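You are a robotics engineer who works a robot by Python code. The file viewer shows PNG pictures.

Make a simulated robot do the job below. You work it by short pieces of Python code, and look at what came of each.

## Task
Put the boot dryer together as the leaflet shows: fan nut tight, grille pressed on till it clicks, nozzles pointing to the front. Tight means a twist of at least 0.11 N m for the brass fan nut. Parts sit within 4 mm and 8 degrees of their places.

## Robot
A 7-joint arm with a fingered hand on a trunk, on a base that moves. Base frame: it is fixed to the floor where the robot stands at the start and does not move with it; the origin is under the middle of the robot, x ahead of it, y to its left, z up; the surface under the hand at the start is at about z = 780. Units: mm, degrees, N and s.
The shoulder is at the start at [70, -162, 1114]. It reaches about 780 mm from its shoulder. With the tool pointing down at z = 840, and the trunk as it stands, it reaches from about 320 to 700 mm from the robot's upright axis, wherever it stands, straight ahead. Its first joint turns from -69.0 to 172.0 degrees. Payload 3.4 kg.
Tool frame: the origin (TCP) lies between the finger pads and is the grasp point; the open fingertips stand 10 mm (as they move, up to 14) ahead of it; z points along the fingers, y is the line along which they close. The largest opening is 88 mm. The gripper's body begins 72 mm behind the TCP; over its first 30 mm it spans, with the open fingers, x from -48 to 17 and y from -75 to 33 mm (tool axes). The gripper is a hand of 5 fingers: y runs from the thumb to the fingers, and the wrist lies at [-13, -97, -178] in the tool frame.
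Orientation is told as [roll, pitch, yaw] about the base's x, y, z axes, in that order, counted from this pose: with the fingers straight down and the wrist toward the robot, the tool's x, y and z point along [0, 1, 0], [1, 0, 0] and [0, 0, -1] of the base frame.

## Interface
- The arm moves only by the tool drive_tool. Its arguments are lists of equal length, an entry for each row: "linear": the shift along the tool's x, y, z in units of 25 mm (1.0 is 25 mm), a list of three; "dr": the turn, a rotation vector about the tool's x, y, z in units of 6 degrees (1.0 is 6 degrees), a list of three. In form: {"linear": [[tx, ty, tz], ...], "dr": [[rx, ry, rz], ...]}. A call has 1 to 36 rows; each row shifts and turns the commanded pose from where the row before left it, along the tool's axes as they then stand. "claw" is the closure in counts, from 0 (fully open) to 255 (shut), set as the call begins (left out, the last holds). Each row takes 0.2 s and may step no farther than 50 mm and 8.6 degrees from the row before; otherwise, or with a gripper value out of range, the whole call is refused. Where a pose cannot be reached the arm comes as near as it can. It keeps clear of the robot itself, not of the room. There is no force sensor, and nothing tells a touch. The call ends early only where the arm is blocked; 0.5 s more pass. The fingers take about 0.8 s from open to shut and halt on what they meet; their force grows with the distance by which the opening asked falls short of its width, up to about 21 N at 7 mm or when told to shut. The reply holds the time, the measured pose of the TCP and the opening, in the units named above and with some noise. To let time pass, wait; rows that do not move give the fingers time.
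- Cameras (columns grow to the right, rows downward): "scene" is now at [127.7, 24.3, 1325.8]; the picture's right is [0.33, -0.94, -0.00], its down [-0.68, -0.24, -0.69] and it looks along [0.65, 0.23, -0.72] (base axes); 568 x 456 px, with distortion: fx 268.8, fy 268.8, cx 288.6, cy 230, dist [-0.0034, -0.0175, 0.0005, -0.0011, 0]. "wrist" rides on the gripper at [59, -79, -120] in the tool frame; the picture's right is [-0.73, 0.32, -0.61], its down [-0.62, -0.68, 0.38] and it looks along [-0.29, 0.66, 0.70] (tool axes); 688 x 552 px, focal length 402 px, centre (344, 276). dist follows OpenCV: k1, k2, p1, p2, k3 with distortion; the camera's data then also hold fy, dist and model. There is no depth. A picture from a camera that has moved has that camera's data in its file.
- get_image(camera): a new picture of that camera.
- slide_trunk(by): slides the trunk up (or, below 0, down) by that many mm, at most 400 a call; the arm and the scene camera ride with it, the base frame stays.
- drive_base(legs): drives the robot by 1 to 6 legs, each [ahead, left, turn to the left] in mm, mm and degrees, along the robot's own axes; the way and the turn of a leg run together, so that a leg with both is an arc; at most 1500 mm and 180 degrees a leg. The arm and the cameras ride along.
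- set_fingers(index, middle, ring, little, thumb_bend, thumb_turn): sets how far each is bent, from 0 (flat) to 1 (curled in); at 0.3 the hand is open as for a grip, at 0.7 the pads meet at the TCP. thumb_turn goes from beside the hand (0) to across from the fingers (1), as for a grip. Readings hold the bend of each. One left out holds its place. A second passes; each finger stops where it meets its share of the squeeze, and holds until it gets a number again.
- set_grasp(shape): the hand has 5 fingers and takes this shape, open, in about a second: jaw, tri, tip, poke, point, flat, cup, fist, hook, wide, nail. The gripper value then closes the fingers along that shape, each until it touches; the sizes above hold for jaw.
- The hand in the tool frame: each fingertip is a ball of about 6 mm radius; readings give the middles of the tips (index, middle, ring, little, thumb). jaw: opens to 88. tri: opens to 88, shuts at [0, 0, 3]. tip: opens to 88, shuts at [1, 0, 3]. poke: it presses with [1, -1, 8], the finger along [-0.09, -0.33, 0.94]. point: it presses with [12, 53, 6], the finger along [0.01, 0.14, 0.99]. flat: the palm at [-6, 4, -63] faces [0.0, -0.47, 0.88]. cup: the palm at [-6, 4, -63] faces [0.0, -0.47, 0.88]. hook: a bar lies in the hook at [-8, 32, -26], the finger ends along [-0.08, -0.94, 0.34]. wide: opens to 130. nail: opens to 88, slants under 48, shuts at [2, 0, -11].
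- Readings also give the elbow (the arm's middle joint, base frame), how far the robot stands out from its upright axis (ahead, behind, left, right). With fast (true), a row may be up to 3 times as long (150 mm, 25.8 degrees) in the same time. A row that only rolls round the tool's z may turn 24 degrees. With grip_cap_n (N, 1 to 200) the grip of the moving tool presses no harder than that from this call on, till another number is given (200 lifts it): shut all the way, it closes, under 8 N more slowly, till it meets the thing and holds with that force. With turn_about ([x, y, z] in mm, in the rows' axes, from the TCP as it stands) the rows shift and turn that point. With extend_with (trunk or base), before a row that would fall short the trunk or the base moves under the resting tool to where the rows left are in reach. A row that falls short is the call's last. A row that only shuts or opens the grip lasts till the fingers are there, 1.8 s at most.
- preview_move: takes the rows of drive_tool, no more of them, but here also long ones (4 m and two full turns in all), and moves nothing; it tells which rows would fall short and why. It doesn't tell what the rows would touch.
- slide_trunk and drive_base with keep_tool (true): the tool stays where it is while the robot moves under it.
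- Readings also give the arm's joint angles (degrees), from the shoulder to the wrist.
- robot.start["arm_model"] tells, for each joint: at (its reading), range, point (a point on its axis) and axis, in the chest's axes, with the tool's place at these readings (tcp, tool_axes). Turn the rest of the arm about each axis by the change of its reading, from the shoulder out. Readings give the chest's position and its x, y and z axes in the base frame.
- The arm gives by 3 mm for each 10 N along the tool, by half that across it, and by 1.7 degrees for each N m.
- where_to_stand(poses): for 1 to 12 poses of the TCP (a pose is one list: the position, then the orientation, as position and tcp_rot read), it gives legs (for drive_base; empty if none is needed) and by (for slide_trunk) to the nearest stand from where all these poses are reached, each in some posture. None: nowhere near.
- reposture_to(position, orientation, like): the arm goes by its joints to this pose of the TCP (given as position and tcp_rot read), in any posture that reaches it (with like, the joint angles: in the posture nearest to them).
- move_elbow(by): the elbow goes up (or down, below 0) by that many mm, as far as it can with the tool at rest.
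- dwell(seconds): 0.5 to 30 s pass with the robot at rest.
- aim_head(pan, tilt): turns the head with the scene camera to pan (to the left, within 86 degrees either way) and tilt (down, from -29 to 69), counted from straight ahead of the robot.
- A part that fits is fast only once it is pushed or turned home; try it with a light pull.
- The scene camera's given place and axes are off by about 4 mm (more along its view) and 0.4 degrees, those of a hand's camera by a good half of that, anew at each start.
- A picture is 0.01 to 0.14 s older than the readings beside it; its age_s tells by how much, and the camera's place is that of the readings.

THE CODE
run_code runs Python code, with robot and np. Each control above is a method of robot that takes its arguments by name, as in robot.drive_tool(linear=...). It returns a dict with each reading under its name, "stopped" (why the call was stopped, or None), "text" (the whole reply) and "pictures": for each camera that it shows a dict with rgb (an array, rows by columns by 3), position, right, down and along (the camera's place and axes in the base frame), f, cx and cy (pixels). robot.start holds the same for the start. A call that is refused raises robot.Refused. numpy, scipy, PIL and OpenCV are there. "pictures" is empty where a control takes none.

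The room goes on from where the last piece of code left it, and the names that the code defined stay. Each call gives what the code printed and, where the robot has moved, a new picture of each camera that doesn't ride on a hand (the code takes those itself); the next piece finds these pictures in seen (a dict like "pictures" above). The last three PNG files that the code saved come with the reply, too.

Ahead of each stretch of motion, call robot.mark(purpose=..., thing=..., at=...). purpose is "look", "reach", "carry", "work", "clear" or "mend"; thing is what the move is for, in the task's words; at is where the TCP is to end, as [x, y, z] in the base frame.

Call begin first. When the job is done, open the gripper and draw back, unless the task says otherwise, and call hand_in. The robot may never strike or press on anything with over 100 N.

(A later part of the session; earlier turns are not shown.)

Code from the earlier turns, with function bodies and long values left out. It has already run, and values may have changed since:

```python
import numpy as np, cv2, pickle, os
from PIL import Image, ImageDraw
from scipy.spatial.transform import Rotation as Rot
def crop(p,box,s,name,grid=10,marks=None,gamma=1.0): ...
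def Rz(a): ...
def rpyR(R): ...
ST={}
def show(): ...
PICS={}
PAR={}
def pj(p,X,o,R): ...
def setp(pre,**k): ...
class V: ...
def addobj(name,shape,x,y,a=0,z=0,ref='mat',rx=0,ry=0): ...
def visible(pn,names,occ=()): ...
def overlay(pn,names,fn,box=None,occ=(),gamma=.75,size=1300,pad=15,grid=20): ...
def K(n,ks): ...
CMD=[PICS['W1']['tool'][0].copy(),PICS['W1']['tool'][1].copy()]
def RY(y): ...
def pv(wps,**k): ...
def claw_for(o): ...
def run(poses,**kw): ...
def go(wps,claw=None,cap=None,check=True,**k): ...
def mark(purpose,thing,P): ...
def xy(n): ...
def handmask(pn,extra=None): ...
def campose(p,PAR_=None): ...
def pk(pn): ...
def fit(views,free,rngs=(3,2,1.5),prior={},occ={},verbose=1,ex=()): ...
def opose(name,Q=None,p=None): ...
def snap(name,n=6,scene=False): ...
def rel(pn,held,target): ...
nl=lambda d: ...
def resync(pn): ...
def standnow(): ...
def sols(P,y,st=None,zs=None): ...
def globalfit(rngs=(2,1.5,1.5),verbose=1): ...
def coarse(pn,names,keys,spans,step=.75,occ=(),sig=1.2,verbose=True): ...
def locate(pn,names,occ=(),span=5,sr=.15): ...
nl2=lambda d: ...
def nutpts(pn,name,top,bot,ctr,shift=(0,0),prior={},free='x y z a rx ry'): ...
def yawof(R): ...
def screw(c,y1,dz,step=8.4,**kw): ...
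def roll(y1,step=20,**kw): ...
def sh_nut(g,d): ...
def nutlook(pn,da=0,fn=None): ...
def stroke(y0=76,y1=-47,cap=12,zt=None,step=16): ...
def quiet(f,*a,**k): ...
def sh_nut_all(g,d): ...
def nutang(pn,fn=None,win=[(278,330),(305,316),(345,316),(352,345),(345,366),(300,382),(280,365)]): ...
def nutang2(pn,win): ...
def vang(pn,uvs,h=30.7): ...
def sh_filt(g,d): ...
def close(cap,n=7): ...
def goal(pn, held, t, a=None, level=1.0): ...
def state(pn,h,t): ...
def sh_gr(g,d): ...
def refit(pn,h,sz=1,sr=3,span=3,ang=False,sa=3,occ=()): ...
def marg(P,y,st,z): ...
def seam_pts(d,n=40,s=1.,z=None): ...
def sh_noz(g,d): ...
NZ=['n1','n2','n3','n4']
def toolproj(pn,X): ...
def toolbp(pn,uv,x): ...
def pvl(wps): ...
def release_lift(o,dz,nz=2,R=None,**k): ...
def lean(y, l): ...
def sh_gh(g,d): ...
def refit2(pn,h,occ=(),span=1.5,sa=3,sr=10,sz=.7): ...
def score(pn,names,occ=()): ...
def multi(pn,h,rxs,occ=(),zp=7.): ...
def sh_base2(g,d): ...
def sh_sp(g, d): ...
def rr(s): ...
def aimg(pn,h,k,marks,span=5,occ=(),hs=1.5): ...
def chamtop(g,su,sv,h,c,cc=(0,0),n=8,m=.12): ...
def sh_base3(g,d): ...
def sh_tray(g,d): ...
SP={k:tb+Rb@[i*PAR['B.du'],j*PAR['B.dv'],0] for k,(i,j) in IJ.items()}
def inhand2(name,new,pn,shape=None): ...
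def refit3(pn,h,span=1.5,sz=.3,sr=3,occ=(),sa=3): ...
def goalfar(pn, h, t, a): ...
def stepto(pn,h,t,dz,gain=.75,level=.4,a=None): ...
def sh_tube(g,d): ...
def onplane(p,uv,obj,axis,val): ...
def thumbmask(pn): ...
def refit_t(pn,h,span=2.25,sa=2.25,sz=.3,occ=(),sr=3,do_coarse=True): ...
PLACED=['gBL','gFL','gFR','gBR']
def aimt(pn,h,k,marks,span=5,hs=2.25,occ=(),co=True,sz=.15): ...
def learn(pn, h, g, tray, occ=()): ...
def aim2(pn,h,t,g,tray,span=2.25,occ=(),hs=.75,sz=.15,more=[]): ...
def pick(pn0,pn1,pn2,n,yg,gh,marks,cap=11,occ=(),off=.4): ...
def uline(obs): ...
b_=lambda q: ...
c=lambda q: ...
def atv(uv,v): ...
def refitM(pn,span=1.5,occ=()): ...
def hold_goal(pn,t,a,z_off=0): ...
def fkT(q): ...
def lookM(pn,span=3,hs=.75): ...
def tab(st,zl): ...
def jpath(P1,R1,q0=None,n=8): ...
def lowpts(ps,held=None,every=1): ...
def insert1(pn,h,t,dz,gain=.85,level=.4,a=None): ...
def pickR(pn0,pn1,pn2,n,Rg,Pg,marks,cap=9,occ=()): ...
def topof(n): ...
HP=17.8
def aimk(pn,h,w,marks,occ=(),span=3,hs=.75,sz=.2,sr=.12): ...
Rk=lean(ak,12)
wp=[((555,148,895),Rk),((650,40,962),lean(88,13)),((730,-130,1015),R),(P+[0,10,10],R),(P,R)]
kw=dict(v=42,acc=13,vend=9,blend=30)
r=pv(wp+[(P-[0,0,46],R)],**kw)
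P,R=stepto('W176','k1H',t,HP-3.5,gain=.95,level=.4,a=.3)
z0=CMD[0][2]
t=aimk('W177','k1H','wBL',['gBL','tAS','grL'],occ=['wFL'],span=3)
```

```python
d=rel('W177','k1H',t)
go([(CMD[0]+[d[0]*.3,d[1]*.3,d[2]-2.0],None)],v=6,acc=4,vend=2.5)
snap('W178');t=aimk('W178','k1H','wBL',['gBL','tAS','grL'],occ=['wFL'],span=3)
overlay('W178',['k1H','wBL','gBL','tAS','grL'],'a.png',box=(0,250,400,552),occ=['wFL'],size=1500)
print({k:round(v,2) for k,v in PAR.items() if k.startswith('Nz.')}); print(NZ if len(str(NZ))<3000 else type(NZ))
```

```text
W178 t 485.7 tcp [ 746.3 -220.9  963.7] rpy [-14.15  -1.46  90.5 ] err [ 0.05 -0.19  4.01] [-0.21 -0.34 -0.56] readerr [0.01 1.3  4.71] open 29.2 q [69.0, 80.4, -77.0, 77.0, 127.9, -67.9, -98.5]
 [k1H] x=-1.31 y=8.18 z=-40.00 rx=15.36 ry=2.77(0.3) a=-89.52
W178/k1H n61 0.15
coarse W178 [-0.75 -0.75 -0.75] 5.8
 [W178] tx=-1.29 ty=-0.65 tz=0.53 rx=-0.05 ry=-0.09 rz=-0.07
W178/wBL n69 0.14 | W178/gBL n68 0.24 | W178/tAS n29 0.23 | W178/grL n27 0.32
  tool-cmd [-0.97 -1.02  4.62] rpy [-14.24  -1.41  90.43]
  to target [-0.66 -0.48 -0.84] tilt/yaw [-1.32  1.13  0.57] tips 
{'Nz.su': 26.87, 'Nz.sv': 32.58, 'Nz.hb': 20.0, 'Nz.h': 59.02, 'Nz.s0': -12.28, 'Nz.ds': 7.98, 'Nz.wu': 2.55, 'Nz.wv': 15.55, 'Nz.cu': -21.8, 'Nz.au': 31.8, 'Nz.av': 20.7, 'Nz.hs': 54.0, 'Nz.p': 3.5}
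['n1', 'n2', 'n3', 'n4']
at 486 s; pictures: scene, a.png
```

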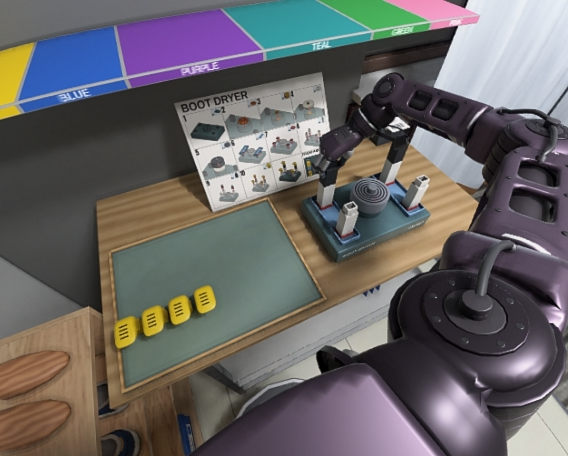

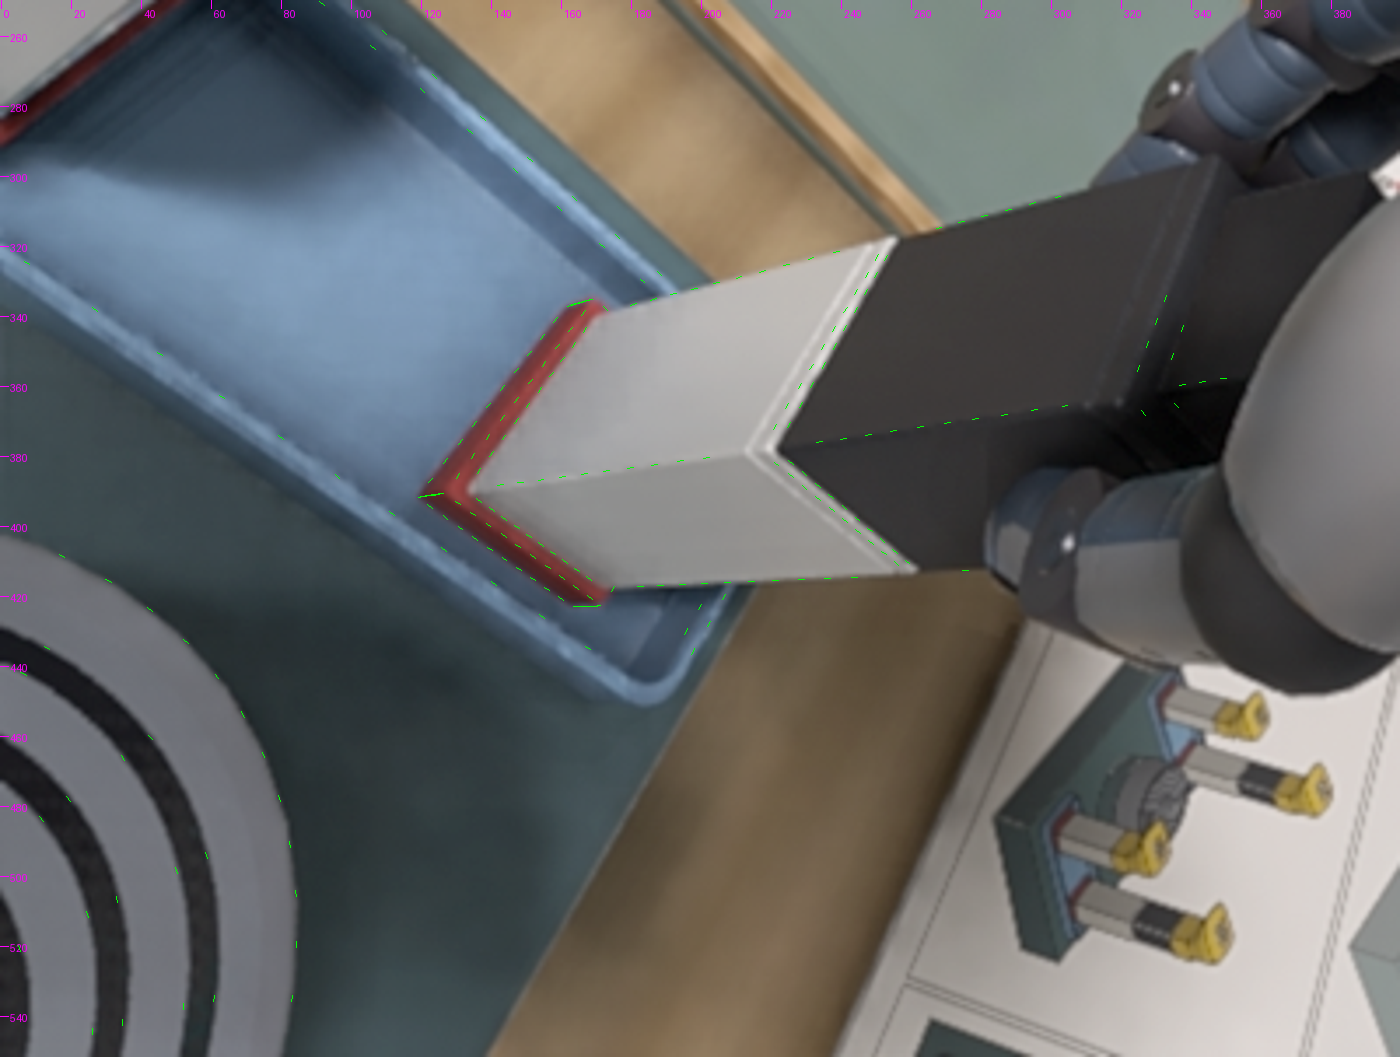

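```python
addobj('kBL','Kt',0,0,0,74,ref='wBL');PLACED.append('kBL')
def rectside(pn,n,v0,fn,s=14):
    p=PICS[pn];R,t=opose(n);U,Z=np.meshgrid(np.arange(-62,24,1/s),np.arange(66,-6,-1/s));X=np.c_[U.ravel(),np.full(U.size,v0),Z.ravel()]@R.T+t
    uv=pj(p,X,*campose(p)).reshape(*U.shape,2).astype(np.float32);im=cv2.remap(p['rgb'],uv[...,0],uv[...,1],cv2.INTER_CUBIC)
    im=Image.fromarray(im);d=ImageDraw.Draw(im)
    for u in range(-60,24,10):d.line([((u+62)*s,0),((u+62)*s,im.size[1])],fill=(255,0,255));d.text(((u+62)*s+2,2),str(u),fill=(255,0,255))
    for z in range(0,66,10):d.line([(0,(66-z)*s),(im.size[0],(66-z)*s)],fill=(255,0,255));d.text((2,(66-z)*s+2),str(z),fill=(255,0,255))
    im.save(fn)
rectside('W134','n1',-14,'a.png')
crop(PICS['W134'],(380,0,520,170),7,'b.png',grid=10)
best=[]
for pn,p in PICS.items():
    if p.get('cam')!='wrist':continue
    o,R=campose(p)
    for n in NZ:
        c=xy(n)+[-15,0,35];x=(c-o)@R
        if x[2]>0:
            uv=pj(p,c,o,R)
            if 40<uv[0]<648 and 40<uv[1]<512 and not ('mask' in p and p['mask'][int(uv[1]),int(uv[0])]):best.append((round(np.linalg.norm(x)),pn,n,((c-o)/np.linalg.norm(x)).round(2),uv.round()))
for b in sorted(best,key=lambda b:b[0])[:40]:print(b)
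```

```text
(196, 'W97', 'n2', array([ 0.84,  0.31, -0.44]), array([466., 462.]))
(198, 'W101', 'n2', array([ 0.77,  0.32, -0.56]), array([477., 465.]))
(202, 'W98', 'n2', array([ 0.86,  0.29, -0.43]), array([473., 476.]))
(205, 'W93', 'n2', array([ 0.89,  0.29, -0.36]), array([448., 477.]))
(205, 'W94', 'n2', array([ 0.89,  0.29, -0.35]), array([450., 474.]))
(207, 'W91', 'n2', array([ 0.89,  0.31, -0.35]), array([450., 459.]))
(208, 'W92', 'n2', array([ 0.87,  0.25, -0.42]), array([413., 479.]))
(208, 'W172', 'n1', array([ 0.77,  0.31, -0.56]), array([402., 459.]))
(210, 'W173', 'n1', array([ 0.78,  0.31, -0.55]), array([405., 459.]))
(219, 'W174', 'n1', array([ 0.75,  0.3 , -0.59]), array([382., 457.]))
(220, 'W96', 'n2', array([ 0.73,  0.29, -0.61]), array([373., 457.]))
(221, 'W61', 'n1', array([-0.35,  0.64, -0.68]), array([132.,  81.]))
(221, 'W154', 'n3', array([ 0.72,  0.1 , -0.68]), array([419., 494.]))
(221, 'W155', 'n3', array([ 0.72,  0.11, -0.69]), array([416., 488.]))
(226, 'W90', 'n2', array([ 0.79,  0.26, -0.55]), array([350., 454.]))
(231, 'W156', 'n3', array([ 0.69,  0.11, -0.72]), array([394., 487.]))
(238, 'W46', 'n1', array([ 0.46,  0.74, -0.49]), array([383., 145.]))
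(239, 'W47', 'n1', array([ 0.46,  0.74, -0.48]), array([384., 143.]))
(251, 'W153', 'n3', array([ 0.62,  0.09, -0.78]), array([352., 490.]))
(261, 'W61', 'n2', array([-0.3 ,  0.76, -0.58]), array([205.,  48.]))
(265, 'W45', 'n1', array([ 0.4 ,  0.67, -0.62]), array([329., 186.]))
(282, 'W46', 'n2', array([ 0.39,  0.82, -0.41]), array([381.,  83.]))
(283, 'W47', 'n2', array([ 0.39,  0.82, -0.41]), array([382.,  81.]))
(305, 'W45', 'n2', array([ 0.35,  0.77, -0.54]), array([333., 127.]))
(349, 'W45', 'n3', array([ 0.31,  0.83, -0.47]), array([336.,  79.]))
(382, 'W134', 'n1', array([ 0.27,  0.93, -0.25]), array([467.,  91.]))
(382, 'W135', 'n1', array([ 0.27,  0.93, -0.25]), array([464.,  94.]))
(384, 'W133', 'n1', array([ 0.29,  0.93, -0.24]), array([464.,  92.]))
(388, 'W137', 'n1', array([ 0.27,  0.92, -0.28]), array([452., 100.]))
(389, 'W136', 'n1', array([ 0.27,  0.92, -0.28]), array([451., 100.]))
(390, 'W132', 'n1', array([ 0.3 ,  0.9 , -0.31]), array([433., 111.]))
(434, 'W134', 'n2', array([ 0.24,  0.95, -0.22]), array([473.,  67.]))
(434, 'W135', 'n2', array([ 0.24,  0.94, -0.22]), array([470.,  70.]))
(435, 'W133', 'n2', array([ 0.25,  0.94, -0.21]), array([471.,  68.]))
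(440, 'W132', 'n2', array([ 0.27,  0.92, -0.27]), array([442.,  86.]))
(440, 'W136', 'n2', array([ 0.24,  0.94, -0.25]), array([459.,  76.]))
(440, 'W137', 'n2', array([ 0.24,  0.94, -0.25]), array([460.,  76.]))
(486, 'W134', 'n3', array([ 0.21,  0.96, -0.2 ]), array([478.,  48.]))
(486, 'W135', 'n3', array([ 0.21,  0.96, -0.2 ]), array([476.,  50.]))
(487, 'W133', 'n3', array([ 0.23,  0.96, -0.19]), array([476.,  49.]))
at 486 s; pictures: a.png, b.png
```

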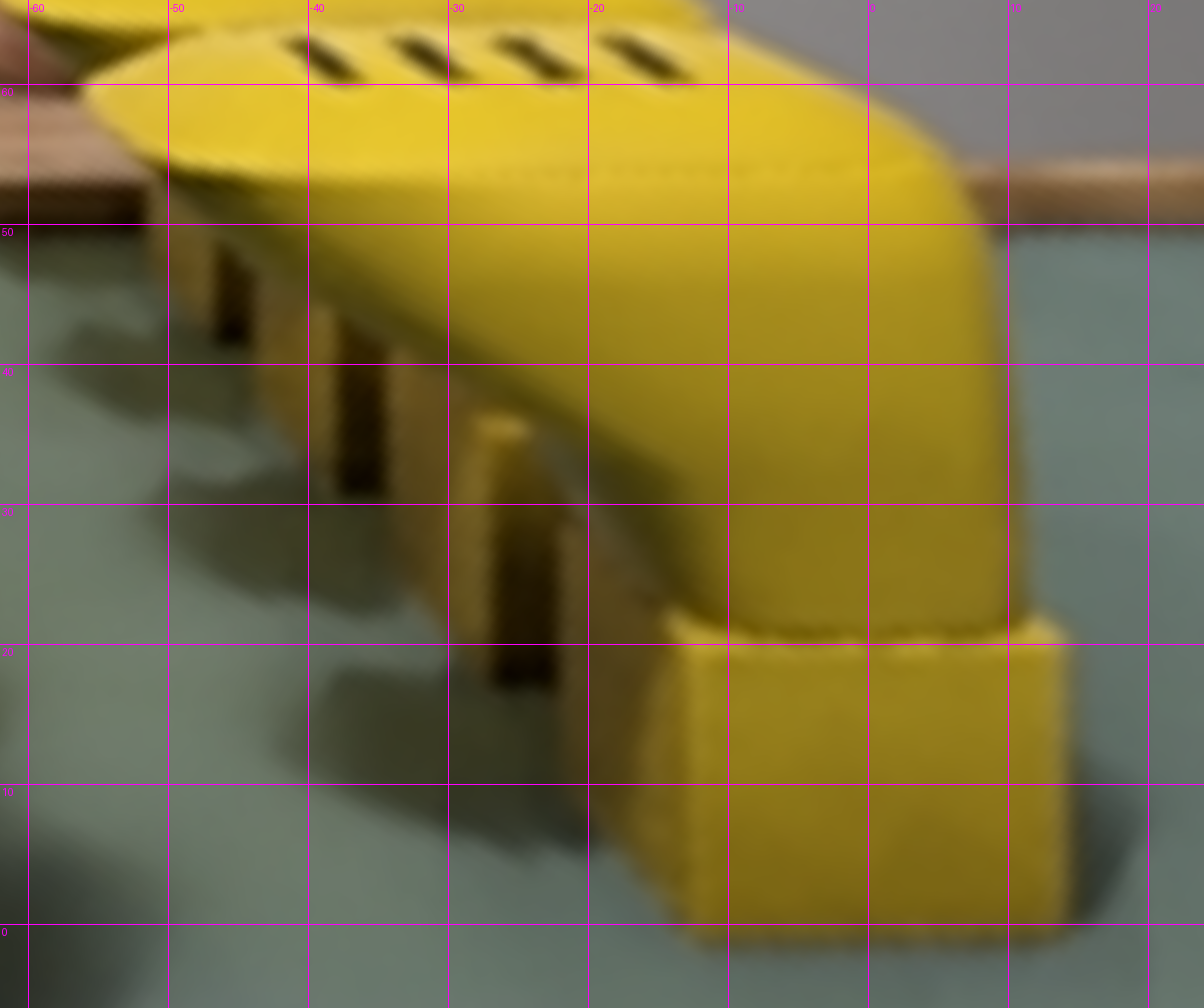

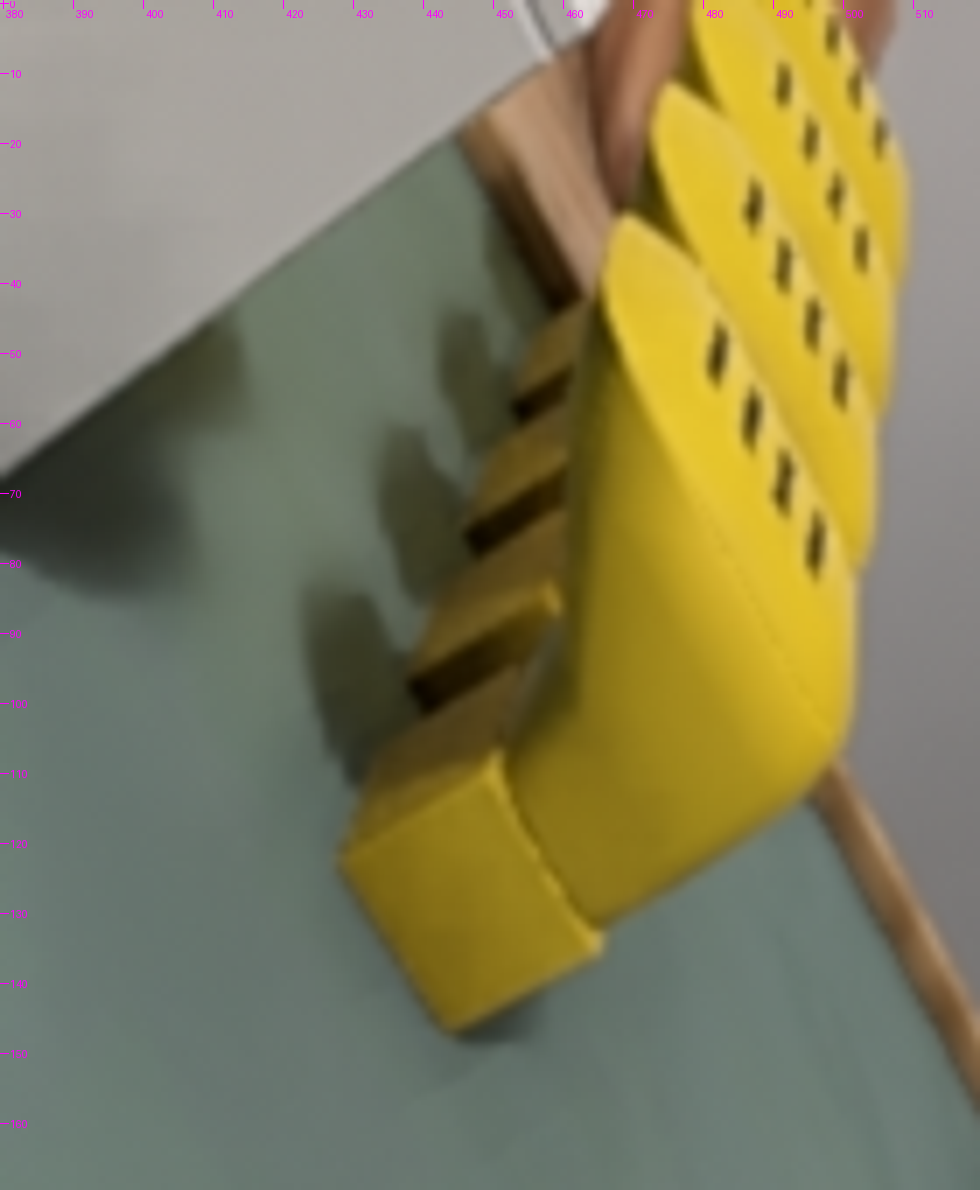

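```python
st,zs=standnow()
for n in('n1','n2','n4'):
    for nm,R in(('0',RY(0)),('l8',lean(0,8)),('l-8',lean(0,-8)),('p+8',RY(0)@Rot.from_rotvec([np.radians(8),0,0]).as_matrix()),('p-8',RY(0)@Rot.from_rotvec([-np.radians(8),0,0]).as_matrix())):
        Q,E,m=sols(xy(n)+[-22,0,50],R);k=Q[:,5]<0
        print(n,nm,R[:,2].round(2),(Q[k][m[k].argmax()].round(),m[k].max().round(),E[k][m[k].argmax()].round()) if k.any() else None)
Pn=xy('n1')+[-21.5,0,50];a1=PAR['n1.a']
S=CMD[0]+[0,0,56]
r=pvl([(S,CMD[1]),((735,-90,1005),lean(70,10)),((690,60,940),25),(Pn+[0,0,33],a1),(Pn,a1),(Pn+[0,0,70],a1),((690,-60,1000),0),((660,-250,1025),0),(SP['FR']+[-22,0,180],0),(SP['FR']+[-22,0,135],0)])
```

```text
n1 0 [ 0.  0. -1.] (array([  95.,    9., -140.,  123.,   36.,  -77.,  147.]), np.float64(4.0), array([ 631.,  -14., 1201.]))
n1 l8 [ 0.   -0.14 -0.99] (array([  97.,    2., -141.,  119.,   46.,  -77.,  144.]), np.float64(4.0), array([ 625.,   23., 1213.]))
n1 l-8 [ 0.    0.14 -0.99] (array([  94.,   13., -142.,  126.,   26.,  -74.,  153.]), np.float64(5.0), array([ 633.,  -37., 1197.]))
n1 p+8 [-0.14  0.   -0.99] (array([  94.,   14., -135.,  120.,   43.,  -69.,  137.]), np.float64(12.0), array([ 633.,  -40., 1202.]))
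n1 p-8 [ 0.14  0.   -0.99] None
n2 0 [ 0.  0. -1.] (array([  97.,   -3., -139.,  114.,   45.,  -72.,  149.]), np.float64(8.0), array([ 619.,   47., 1212.]))
n2 l8 [ 0.   -0.14 -0.99] (array([  99.,   -9., -140.,  110.,   55.,  -72.,  143.]), np.float64(7.0), array([ 606.,   78., 1222.]))
n2 l-8 [ 0.    0.14 -0.99] (array([  94.,    4., -138.,  118.,   34.,  -73.,  153.]), np.float64(8.0), array([ 627.,   13., 1196.]))
n2 p+8 [-0.14  0.   -0.99] (array([  93.,    5., -132.,  112.,   50.,  -69.,  135.]), np.float64(12.0), array([ 628.,    9., 1198.]))
n2 p-8 [ 0.14  0.   -0.99] None
n4 0 [ 0.  0. -1.] (array([  91.,  -15., -130.,   92.,   56.,  -73.,  135.]), np.float64(8.0), array([ 590.,  111., 1183.]))
n4 l8 [ 0.   -0.14 -0.99] (array([  89.,  -18., -129.,   85.,   62.,  -77.,  126.]), np.float64(4.0), array([ 580.,  127., 1177.]))
n4 l-8 [ 0.    0.14 -0.99] (array([  91.,  -12., -131.,   97.,   48.,  -69.,  144.]), np.float64(11.0), array([ 599.,   95., 1185.]))
n4 p+8 [-0.14  0.   -0.99] (array([  90.,  -11., -126.,   89.,   61.,  -68.,  126.]), np.float64(12.0), array([ 599.,   94., 1180.]))
n4 p-8 [ 0.14  0.   -0.99] (array([  91.,  -19., -134.,   93.,   51.,  -78.,  142.]), np.float64(3.0), array([ 579.,  129., 1181.]))
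every row is in reach
at 486 s; pictures: scene
```

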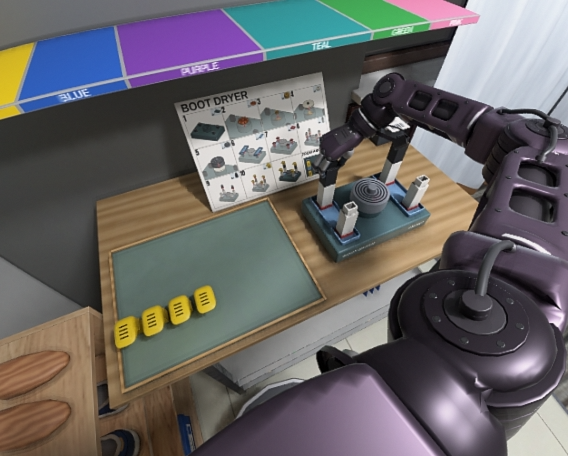

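```python
def pitch(y,p):return RY(y)@Rot.from_rotvec([np.radians(p),0,0]).as_matrix()
mark('clear','black extension',CMD[0]+[0,0,56])
release_lift(44,56,nz=2,v=30,acc=12,vend=22)
snap('W179');pn='W179';handmask(pn);locate(pn,['wBL','gBL','tAS','grL'],occ=['kBL','wFL'],span=3);resync(pn)
fit({pn:['kBL']},K('kBL','x y z a rx ry'),rngs=(2.5,1.5),prior={'kBL.x':(0,.4),'kBL.y':(0,.4),'kBL.z':(74,1),'kBL.rx':(0,1),'kBL.ry':(0,1)})
overlay(pn,['kBL','wBL','gBL'],'b.png',box=(0,250,400,552),occ=['wFL'])
def nozgrip(n):
    a=PAR[n+'.a'];return xy(n)+Rz(a)@[-20.3,0,48],pitch(a,5)
Pn,Rn=nozgrip('n1')
wp=[((735,-120,1012),lean(72,10)),((695,40,950),pitch(28,3)),(Pn+[14,-14,55],Rn),(Pn+[0,0,35],Rn)]
kw=dict(v=46,acc=16,vend=10,blend=40)
r=pv(wp+[(Pn,Rn)],**kw)
if 'every row' in r['text']:
    mark('reach','nozzle',Pn)
    go(wp,claw=claw_for(78),**kw);snap('W180');pn='W180';show();print(ST['fingertips'])
    overlay(pn,['n1','n2','n3','n4'],'a.png',box=(0,0,688,552))
```

```text
W179 t 487.9 tcp [ 744.94 -219.16 1018.73] rpy [-14.19  -1.44  90.51] err [-1.31  1.56  3.04] [-0.23 -0.38 -0.55] readerr [0.49 2.   3.61] open 44.2 q [74.5, 81.4, -72.6, 79.0, 124.6, -75.2, -91.4]
coarse W179 [ 0.   -1.5  -0.75] 5.95
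 [W179] tx=0.17(0.4) ty=-1.70(0.3) tz=-1.32(0.5) rx=0.11 ry=-0.12 rz=-0.03
W179/wBL n70 0.33 | W179/gBL n64 0.28 | W179/tAS n28 0.18 | W179/grL n13 0.14
  tool-cmd [-0.9   0.    2.05] rpy [-14.31  -1.55  90.48]
 [kBL] x=0.58 y=0.51 z=74.27(0.3) a=0.03(0.3) rx=-0.20 ry=-0.30
W179/kBL n110 0.26
17 rows: every row is in reach
fingertips at the last pose, as now bent (base frame): [[596.0, 301.0, 827.0], [599.0, 288.0, 827.0], [573.0, 268.0, 880.0], [574.0, 258.0, 885.0], [542.0, 282.0, 833.0]]
W180 t 491.5 tcp [621.32 149.75 867.59] rpy [-0.15  4.73 -1.04] err [ 1.49  1.36 -2.06] [-0.15 -0.27  0.  ] readerr [ 1.84  0.7  -0.84] open 78.3 q [93.2, 17.2, -128.4, 123.9, 42.8, -78.6, 133.9]
t 491.5 posT [621.68 149.09 868.8 ] rpyT [-0.2  4.7 -1.1] open 78.3 
 q [93.2, 17.2, -128.4, 123.9, 42.8, -78.6, 133.9] elbT [ 630.96  -53.17 1201.8 ] chestT [ 223.67   99.58 1201.1 ] hd 11.299999999999999
[[7.2, 44.9, 4.2], [-7.5, 45.4, 3.6], [-20.7, -6.0, -47.0], [-31.2, -7.1, -51.7], [0.3, -46.0, 2.1]]
at 492 s; pictures: scene, b.png, a.png
```

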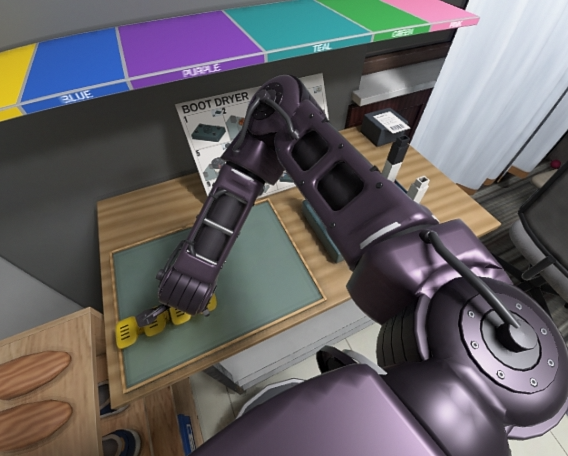

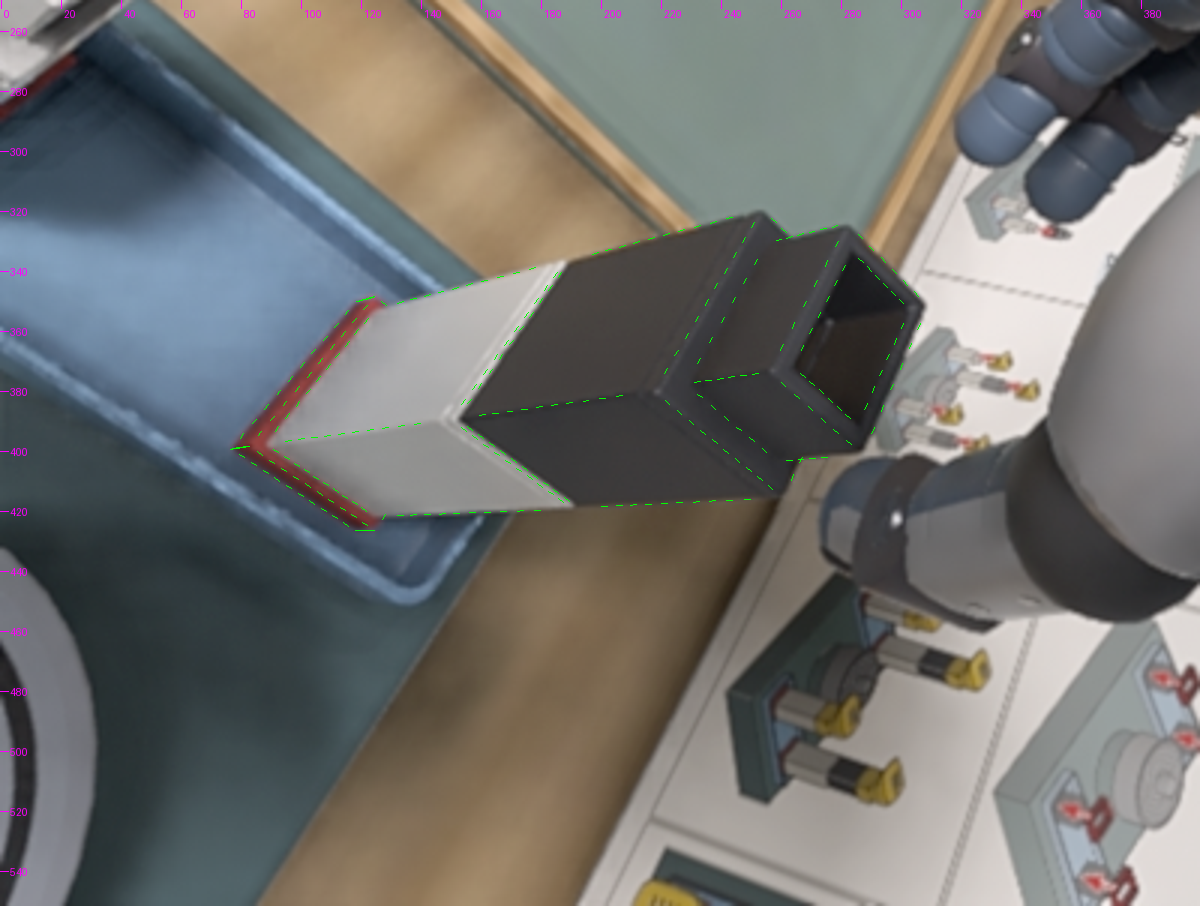

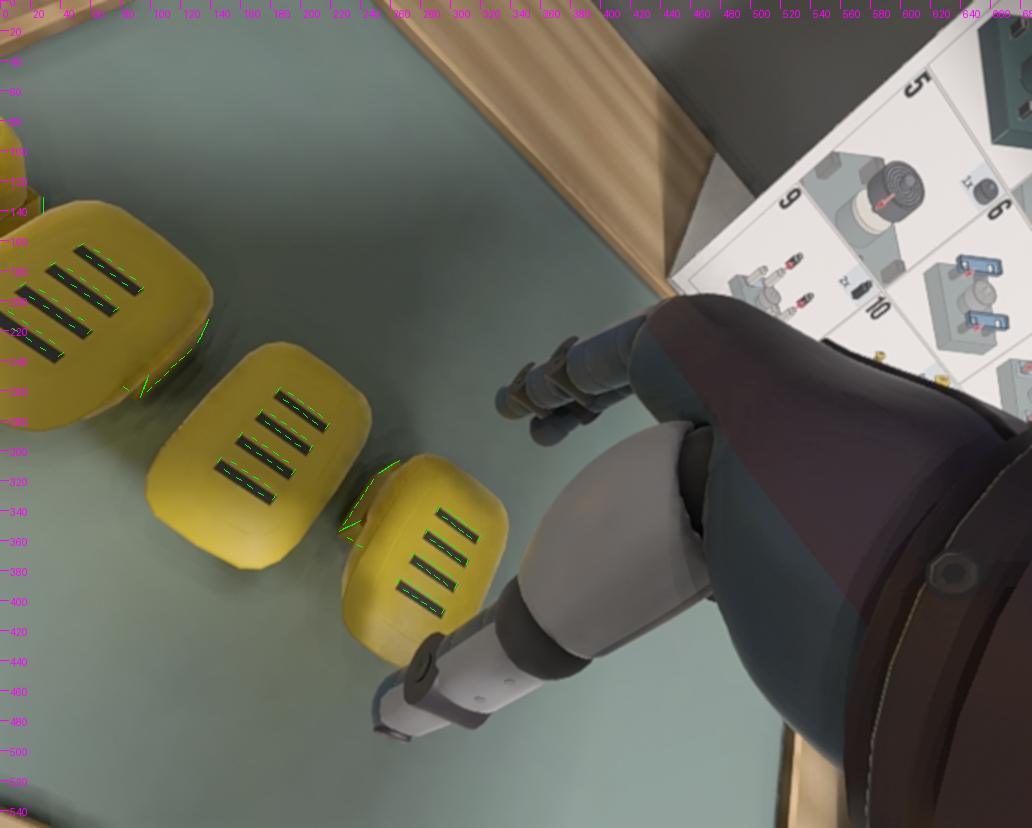

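```python
pn='W180';locate(pn,['n1','n2','n3'],span=3)
def seamdraw(pn,ns,fn,box,s=4,gamma=.8):
    p=PICS[pn];M=[]
    for n in ns:
        R,t=opose(n,None,p);S=seam_pts(V(PAR,'Nz'),48)@R.T+t;uv=pj(p,S,*campose(p));M+= [uv[i:i+2] for i in range(0,47,2)]
    vis=visible(pn,ns)
    for n in ns:M+=[np.array([u-t*3/s,u+t*3/s]) for u,t in zip(*vis[n][1:])]
    crop(p,box,s,fn,grid=20,gamma=gamma,marks=M)
seamdraw(pn,['n1','n2'],'a.png',(80,210,400,510))
resync(pn);Pn,Rn=nozgrip('n1')
go([(np.r_[Pn[:2],CMD[0][2]-10],Rn),(Pn,Rn)],v=13,acc=8,vend=5,blend=5)
snap('W181');pn='W181';locate(pn,['n1','n2','n3'],span=3);print(PICS[pn]['tool'][0]-Pn)
seamdraw(pn,['n1','n2'],'b.png',(80,190,440,530))
```

```text
coarse W180 [0.75 0.   0.75] 5.99
 [W180] tx=0.97(0.3) ty=0.43(0.3) tz=0.15 rx=-0.02 ry=-0.02 rz=-0.15
W180/n1 n54 0.33 | W180/n2 n40 0.21 | W180/n3 n55 0.39
  tool-cmd [ 2.36  1.57 -1.85] rpy [-0.17  4.71 -1.19]
W181 t 492.8 tcp [619.98 146.15 835.28] rpy [-0.26  4.75 -1.03] err [ 0.15 -2.24  0.63] [-0.26 -0.24  0.03] readerr [ 0.09 -1.45 -0.44] open 78.3 q [91.2, 14.3, -133.8, 120.7, 39.2, -75.4, 138.2]
coarse W181 [ 0.    1.5  -0.75] 5.82
 [W181] tx=0.12(0.3) ty=1.27 tz=-0.69 rx=0.07 ry=0.01 rz=-0.12
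W181/n1 n46 0.46 | W181/n2 n40 0.34 | W181/n3 n54 0.59
  tool-cmd [ 0.11 -0.97 -0.14] rpy [-0.19  4.77 -1.15]
[ 0.11 -0.97 -0.14]
at 493 s; pictures: scene, a.png, b.png
```

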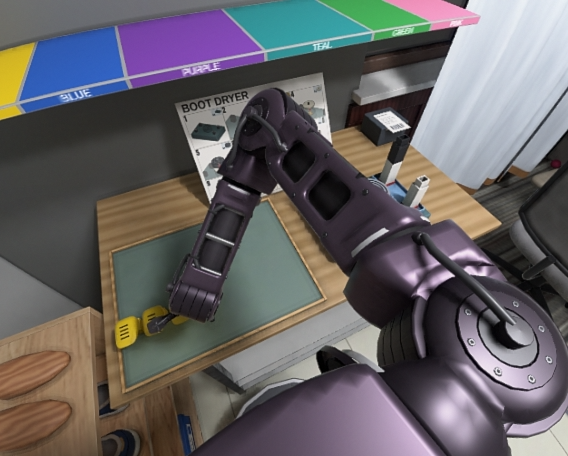

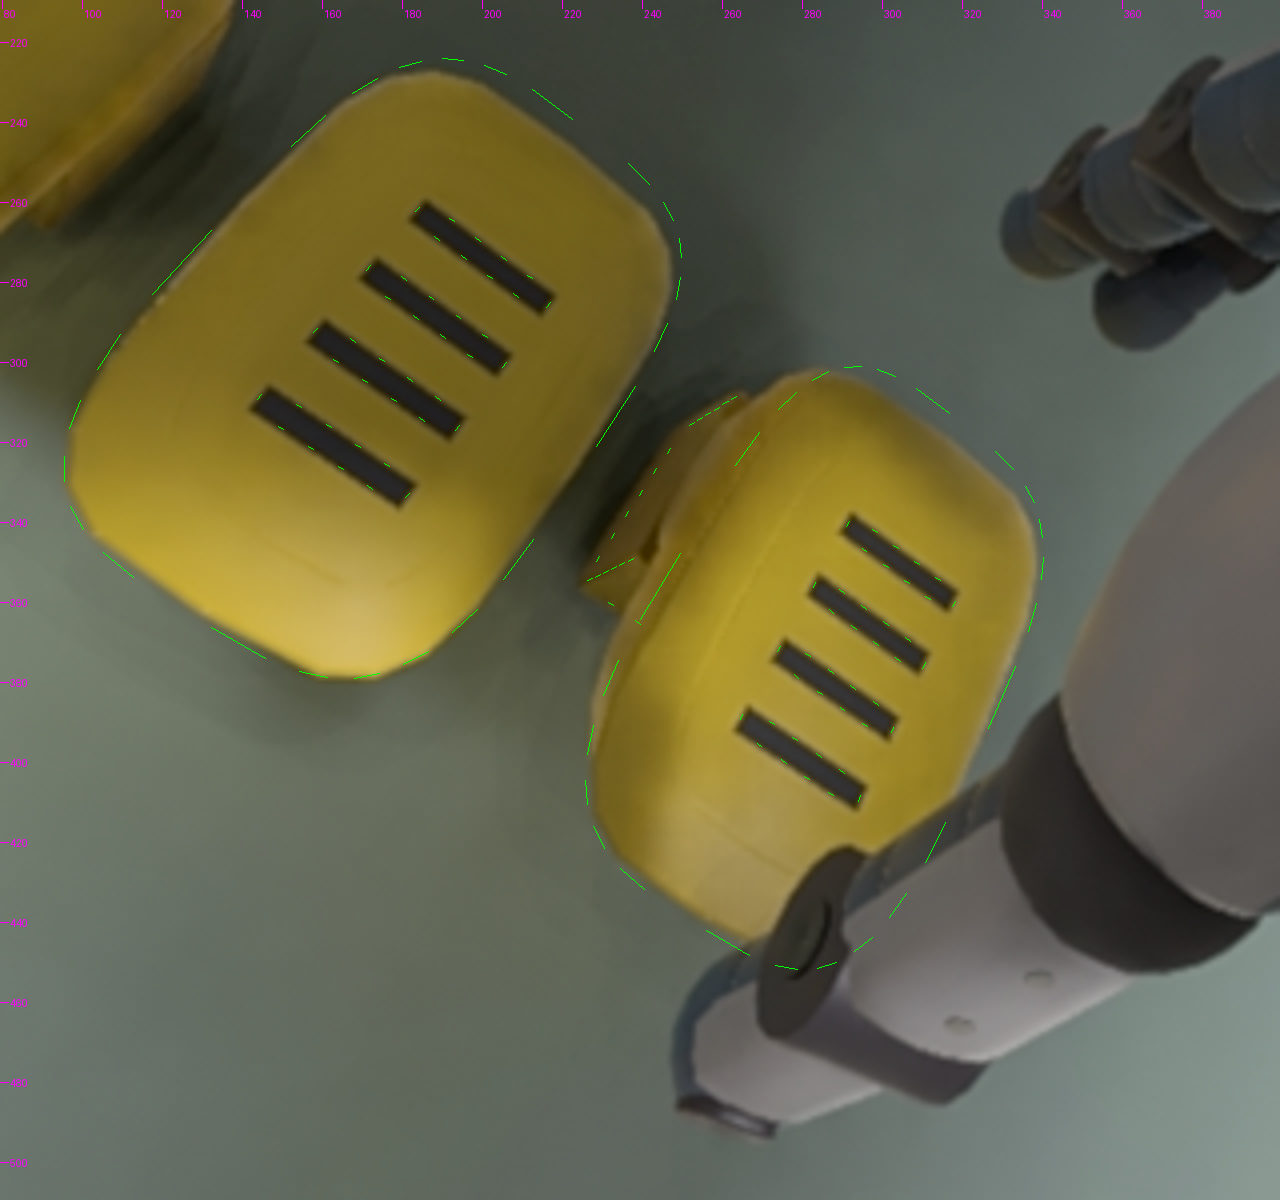

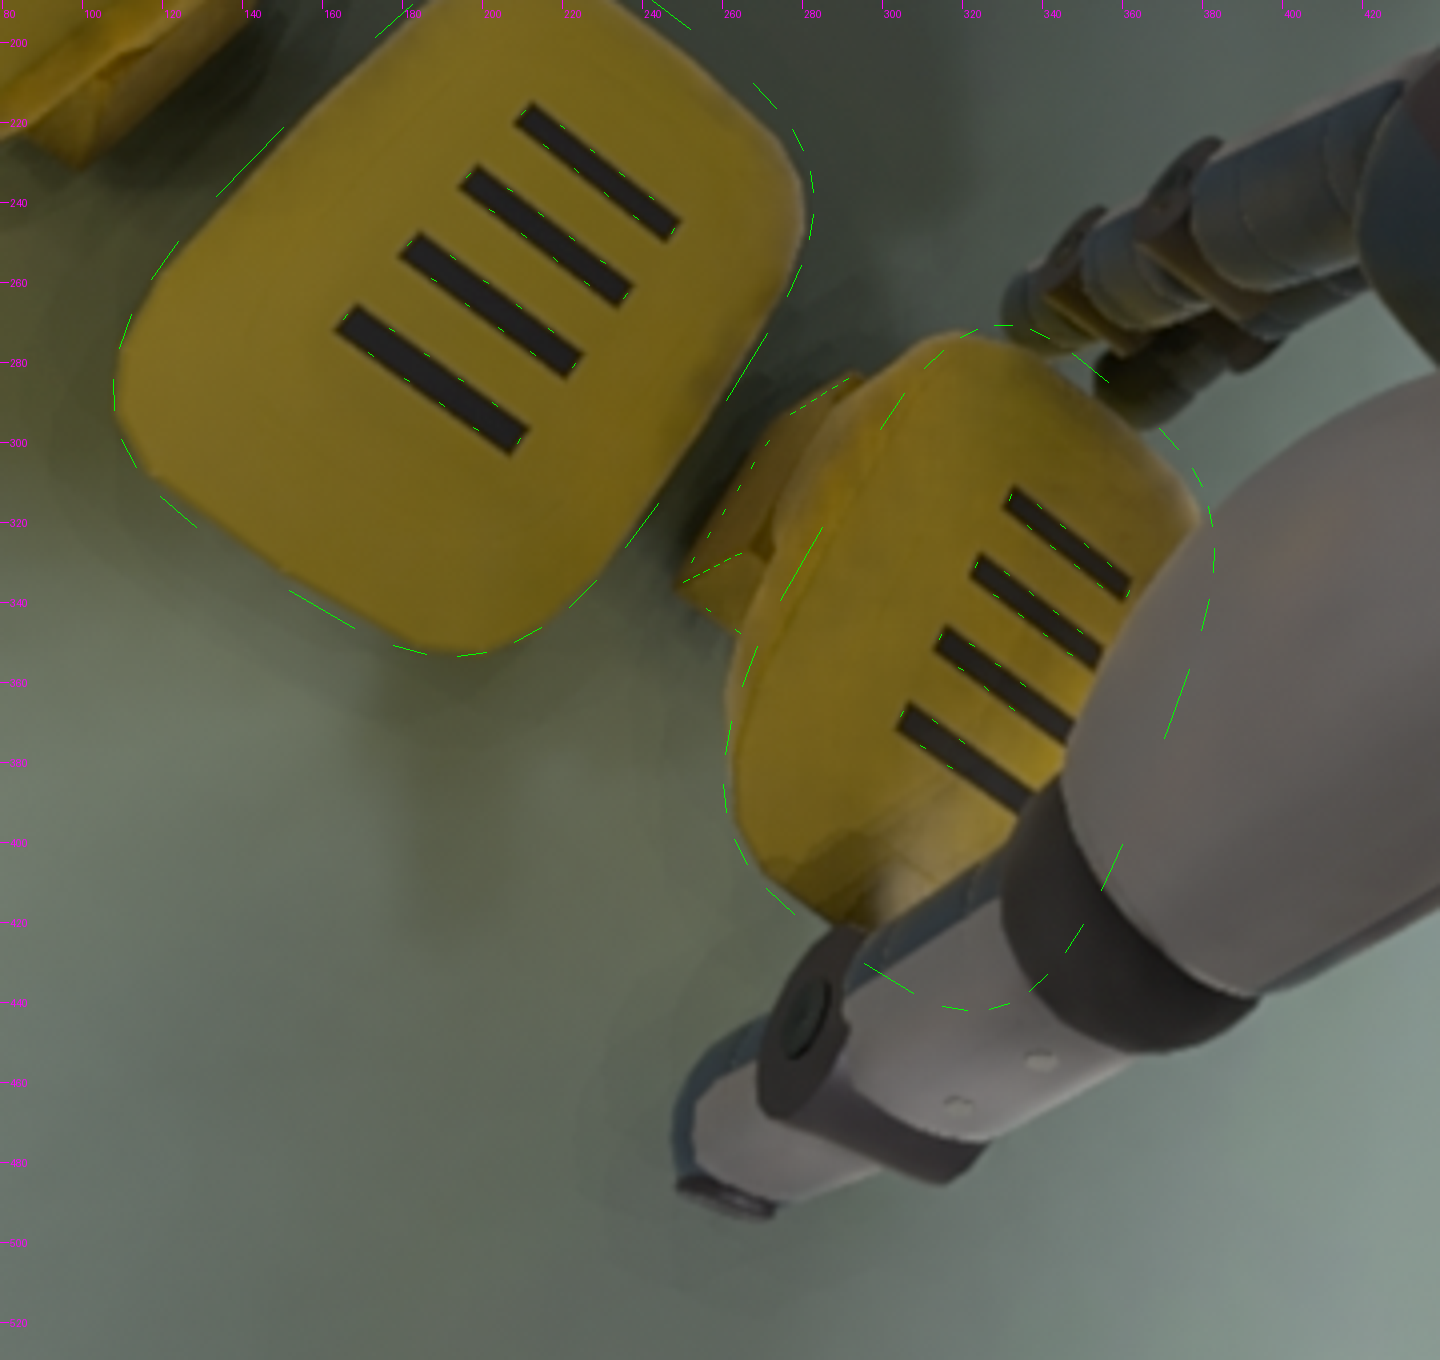

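```python
print('IP78',toolbp('W181',np.array([(281,444.)]),7.5),'IP44',toolbp('W179',np.array([(298.5,422.)]),7.5),'tips',PICS['W179']['tips'][4],PICS['W181']['tips'][4])
print('DIP78',toolbp('W181',np.array([(347,253.)]),15),toolbp('W181',np.array([(373,235.)]),17.5))
views={'W180':['n1','n2','n3'],'W181':['n1','n2','n3'],'W172':['n1'],'W154':['n3'],'W134':['n1'],'W46':['n1','n2'],'W61':['n1','n2'],'W97':['n2'],'W93':['n2']}
free=K('Nz','su sv h s0 ds wu wv')+sum([K(n,'x y a') for n in('n1','n2','n3')],[])+sum([pk(v) for v in views],[])
pr={}
for v in views:pr.update({k:(PAR[k],1.0 if k[-2]=='t' else .12) for k in pk(v)})
pr.update({'Nz.su':(27,.15),'Nz.sv':(32.9,.15)})
fit(views,free,rngs=(2.5,2,1.5),prior=pr,occ={'W172':['k1'],'W154':['w3']})
seamdraw('W181',['n1','n2'],'a.png',(220,260,400,420),s=8,gamma=.6)
```

```text
IP78 [[  7.5  -43.8  -14.47]] IP44 [[  7.5  -37.58 -19.39]] tips [ -1.2 -29.5   2.1] [  0.3 -46.    2.1]
DIP78 [[ 15.    34.8  -13.95]] [[ 17.5   28.41 -35.5 ]]
 [Nz] su=26.99 sv=32.93 h=59.48 s0=-11.90 ds=7.96 wu=2.86 wv=15.74 [n1] x=639.68(0.4) y=148.40(0.4) a=-0.04 [n2] x=639.75(0.4) y=203.09(0.4) a=-0.05 [n3] x=639.83(0.4) y=257.77(0.4) a=-0.05 [W180] tx=0.95(0.5) ty=0.30(0.4) tz=0.19(0.4) rx=-0.08 ry=-0.05 rz=-0.12 [W181] tx=0.15(0.4) ty=1.09(0.4) tz=-0.57(0.4) rx=0.04 ry=0.00 rz=-0.11 [W172] tx=1.01(0.6) ty=1.65(0.5) tz=0.19(0.5) rx=-0.05 ry=0.05 rz=-0.08 [W154] tx=-0.18(0.6) ty=-1.07(0.5) tz=-2.03(0.6) rx=0.04 ry=0.06 rz=-0.11 [W134] tx=0.11(0.7) ty=1.00(0.8) tz=0.02(0.6) rx=-0.06 ry=-0.17 rz=-0.00 [W46] tx=-0.60(0.5) ty=-0.00(0.5) tz=0.25(0.4) rx=-0.01 ry=0.05 rz=-0.01 [W61] tx=0.25(0.5) ty=0.22(0.5) tz=0.10(0.4) rx=-0.02 ry=0.03 rz=-0.02 [W97] tx=0.48(0.8) ty=0.75(0.6) tz=-0.64(0.7) rx=0.01 ry=0.04 rz=0.03 [W93] tx=1.09(0.6) ty=-0.14(0.5) tz=-0.29(0.4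) rx=0.01 ry=-0.01 rz=0.07
W180/n1 n58 0.11 | W180/n2 n40 0.08 | W180/n3 n53 0.04 | W181/n1 n51 0.06 | W181/n2 n40 0.06 | W181/n3 n52 0.11 | W172/n1 n57 0.07 | W154/n3 n55 0.11 | W134/n1 n69 0.15 | W46/n1 n70 0.14 | W46/n2 n53 0.16 | W61/n1 n60 0.09 | W61/n2 n33 0.14 | W97/n2 n6 0.21 | W93/n2 n36 0.16
at 493 s; pictures: a.png
```

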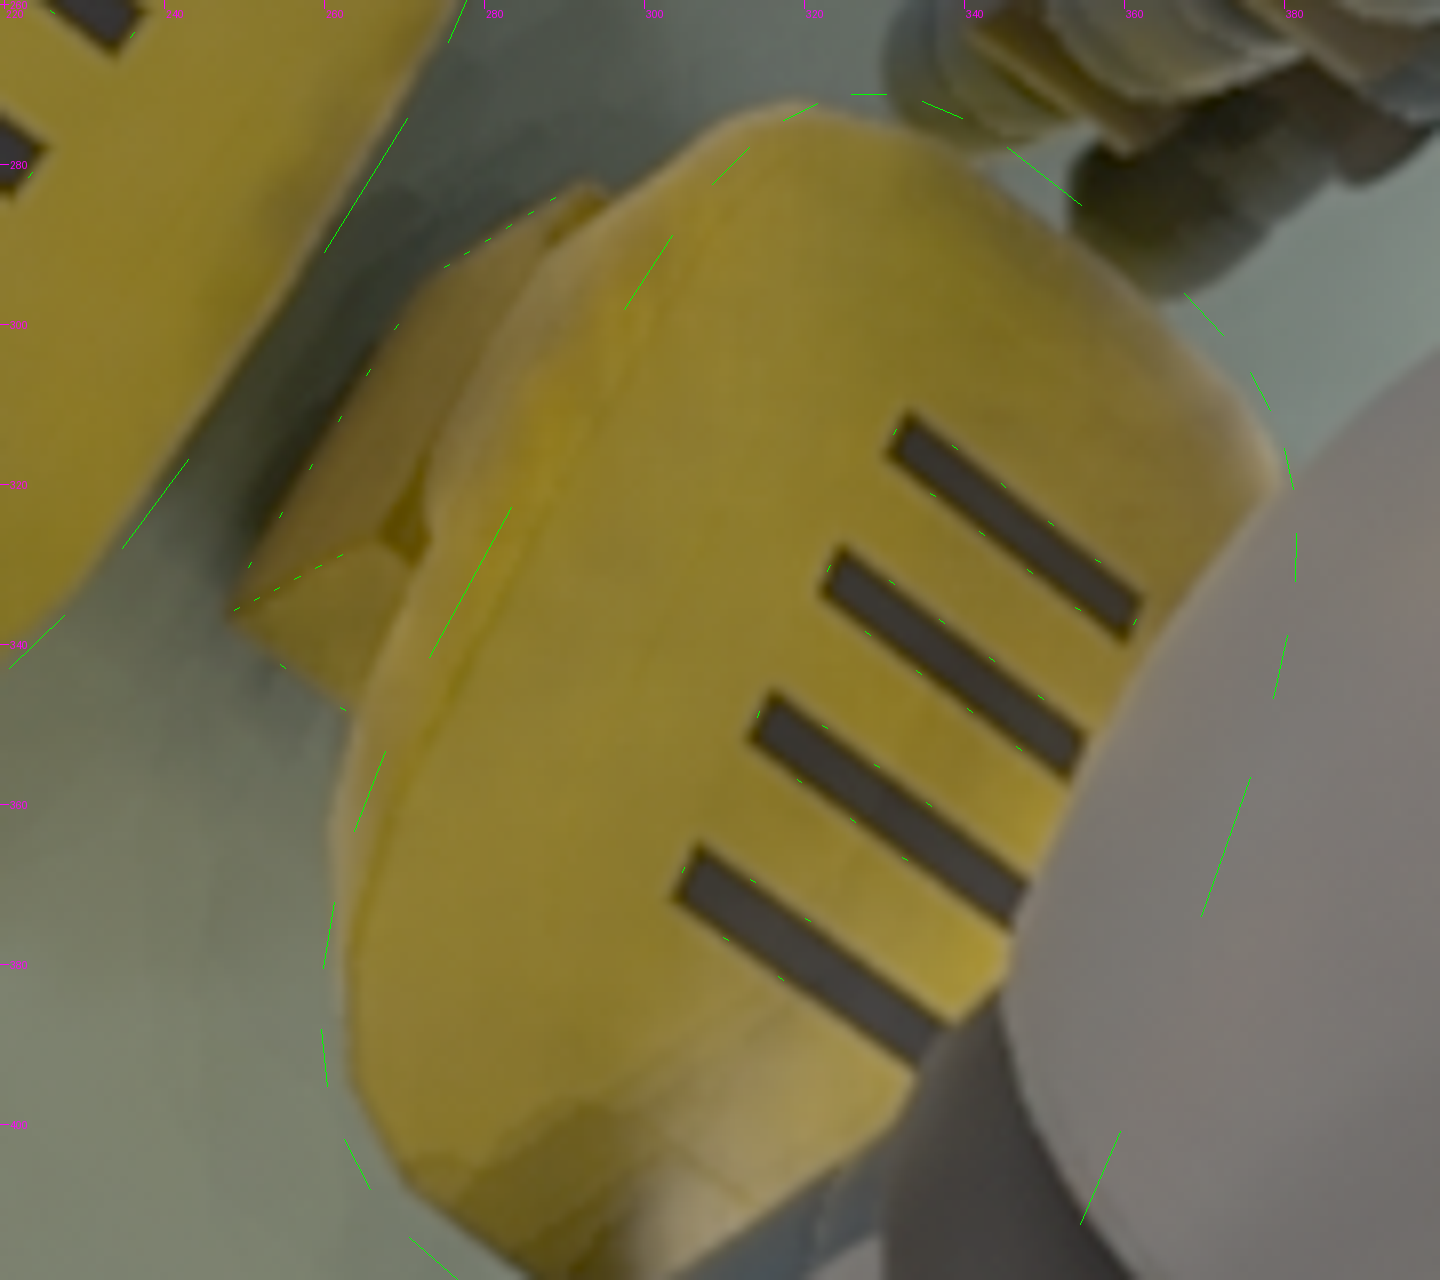

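```python
setp('n4',x=639.9,y=312.45,a=-.05)
def nozmask(pn):
    p=PICS[pn];m=np.zeros(p['rgb'].shape[:2],np.uint8);P,R=p['tool'];o,Rc=campose(p)
    cv2.fillPoly(m,[np.array([(412,235),(430,198),(470,190),(560,220),(688,275),(688,552),(560,552),(560,515),(500,470),(465,402),(400,445),(345,400),(343,370),(352,345),(375,315),(420,280)])],1)
    t=np.array(p['tips'][4]);b=np.array((5,-35,-45.));mid=(t+b)/2+np.array([0,-6,0])
    for f in np.linspace(0,1,14):
        X=P+R@((1-f)**2*t+2*f*(1-f)*mid+f*f*b);uv=pj(p,X,o,Rc);d=((X-o)@Rc)[2];cv2.circle(m,(int(uv[0]),int(uv[1])),int((8+3*f)*402/d),1,-1)
    p['mask']=m>0
def nozclose(pn1,pn2,n,cap=9):
    resync(pn1);Pn,Rn=nozgrip(n);d=Pn-CMD[0];print('trim',d)
    P=CMD[0]+np.r_[d[:2],0]*(.7 if np.abs(d[:2]).max()>.7 else 0)
    run([(P,Rn)]*7,claw=255,grip_cap_n=cap);print('closed',ST['opening'],[ST['fingertips'][i] for i in(0,1,4)])
    snap(pn2);nozmask(pn2);inhand2(n,n+'H',pn1);refit_t(pn2,n+'H',span=3,sa=4.5)
nozclose('W181','W182','n1')
seamdraw('W182',['n1H'],'a.png',(200,240,420,470),s=5,gamma=.6)
```

```text
trim [-0.61  1.23 -0.02]
closed 56.1 [[7.3, 36.7, 2.7], [-7.2, 35.0, 3.0], [0.1, -33.8, 2.2]]
W182 t 494.7 tcp [619.32 147.84 835.04] rpy [-0.16  4.7  -0.62] err [-0.25 -0.2   0.37] [-0.16 -0.3  -0.57] readerr [ 0.55 -0.33 -0.56] open 56.1 q [91.2, 14.2, -133.8, 120.7, 38.9, -75.3, 138.0]
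n1H [ 23.57   1.78 -46.22   0.22  -4.76   1.1 ]
 [n1H] x=23.46(0.3) y=0.62 z=-46.11(0.3) rx=0.26 ry=-3.02 a=0.95(0.4)
W182/n1H n46 0.07
at 495 s; pictures: scene, a.png
```

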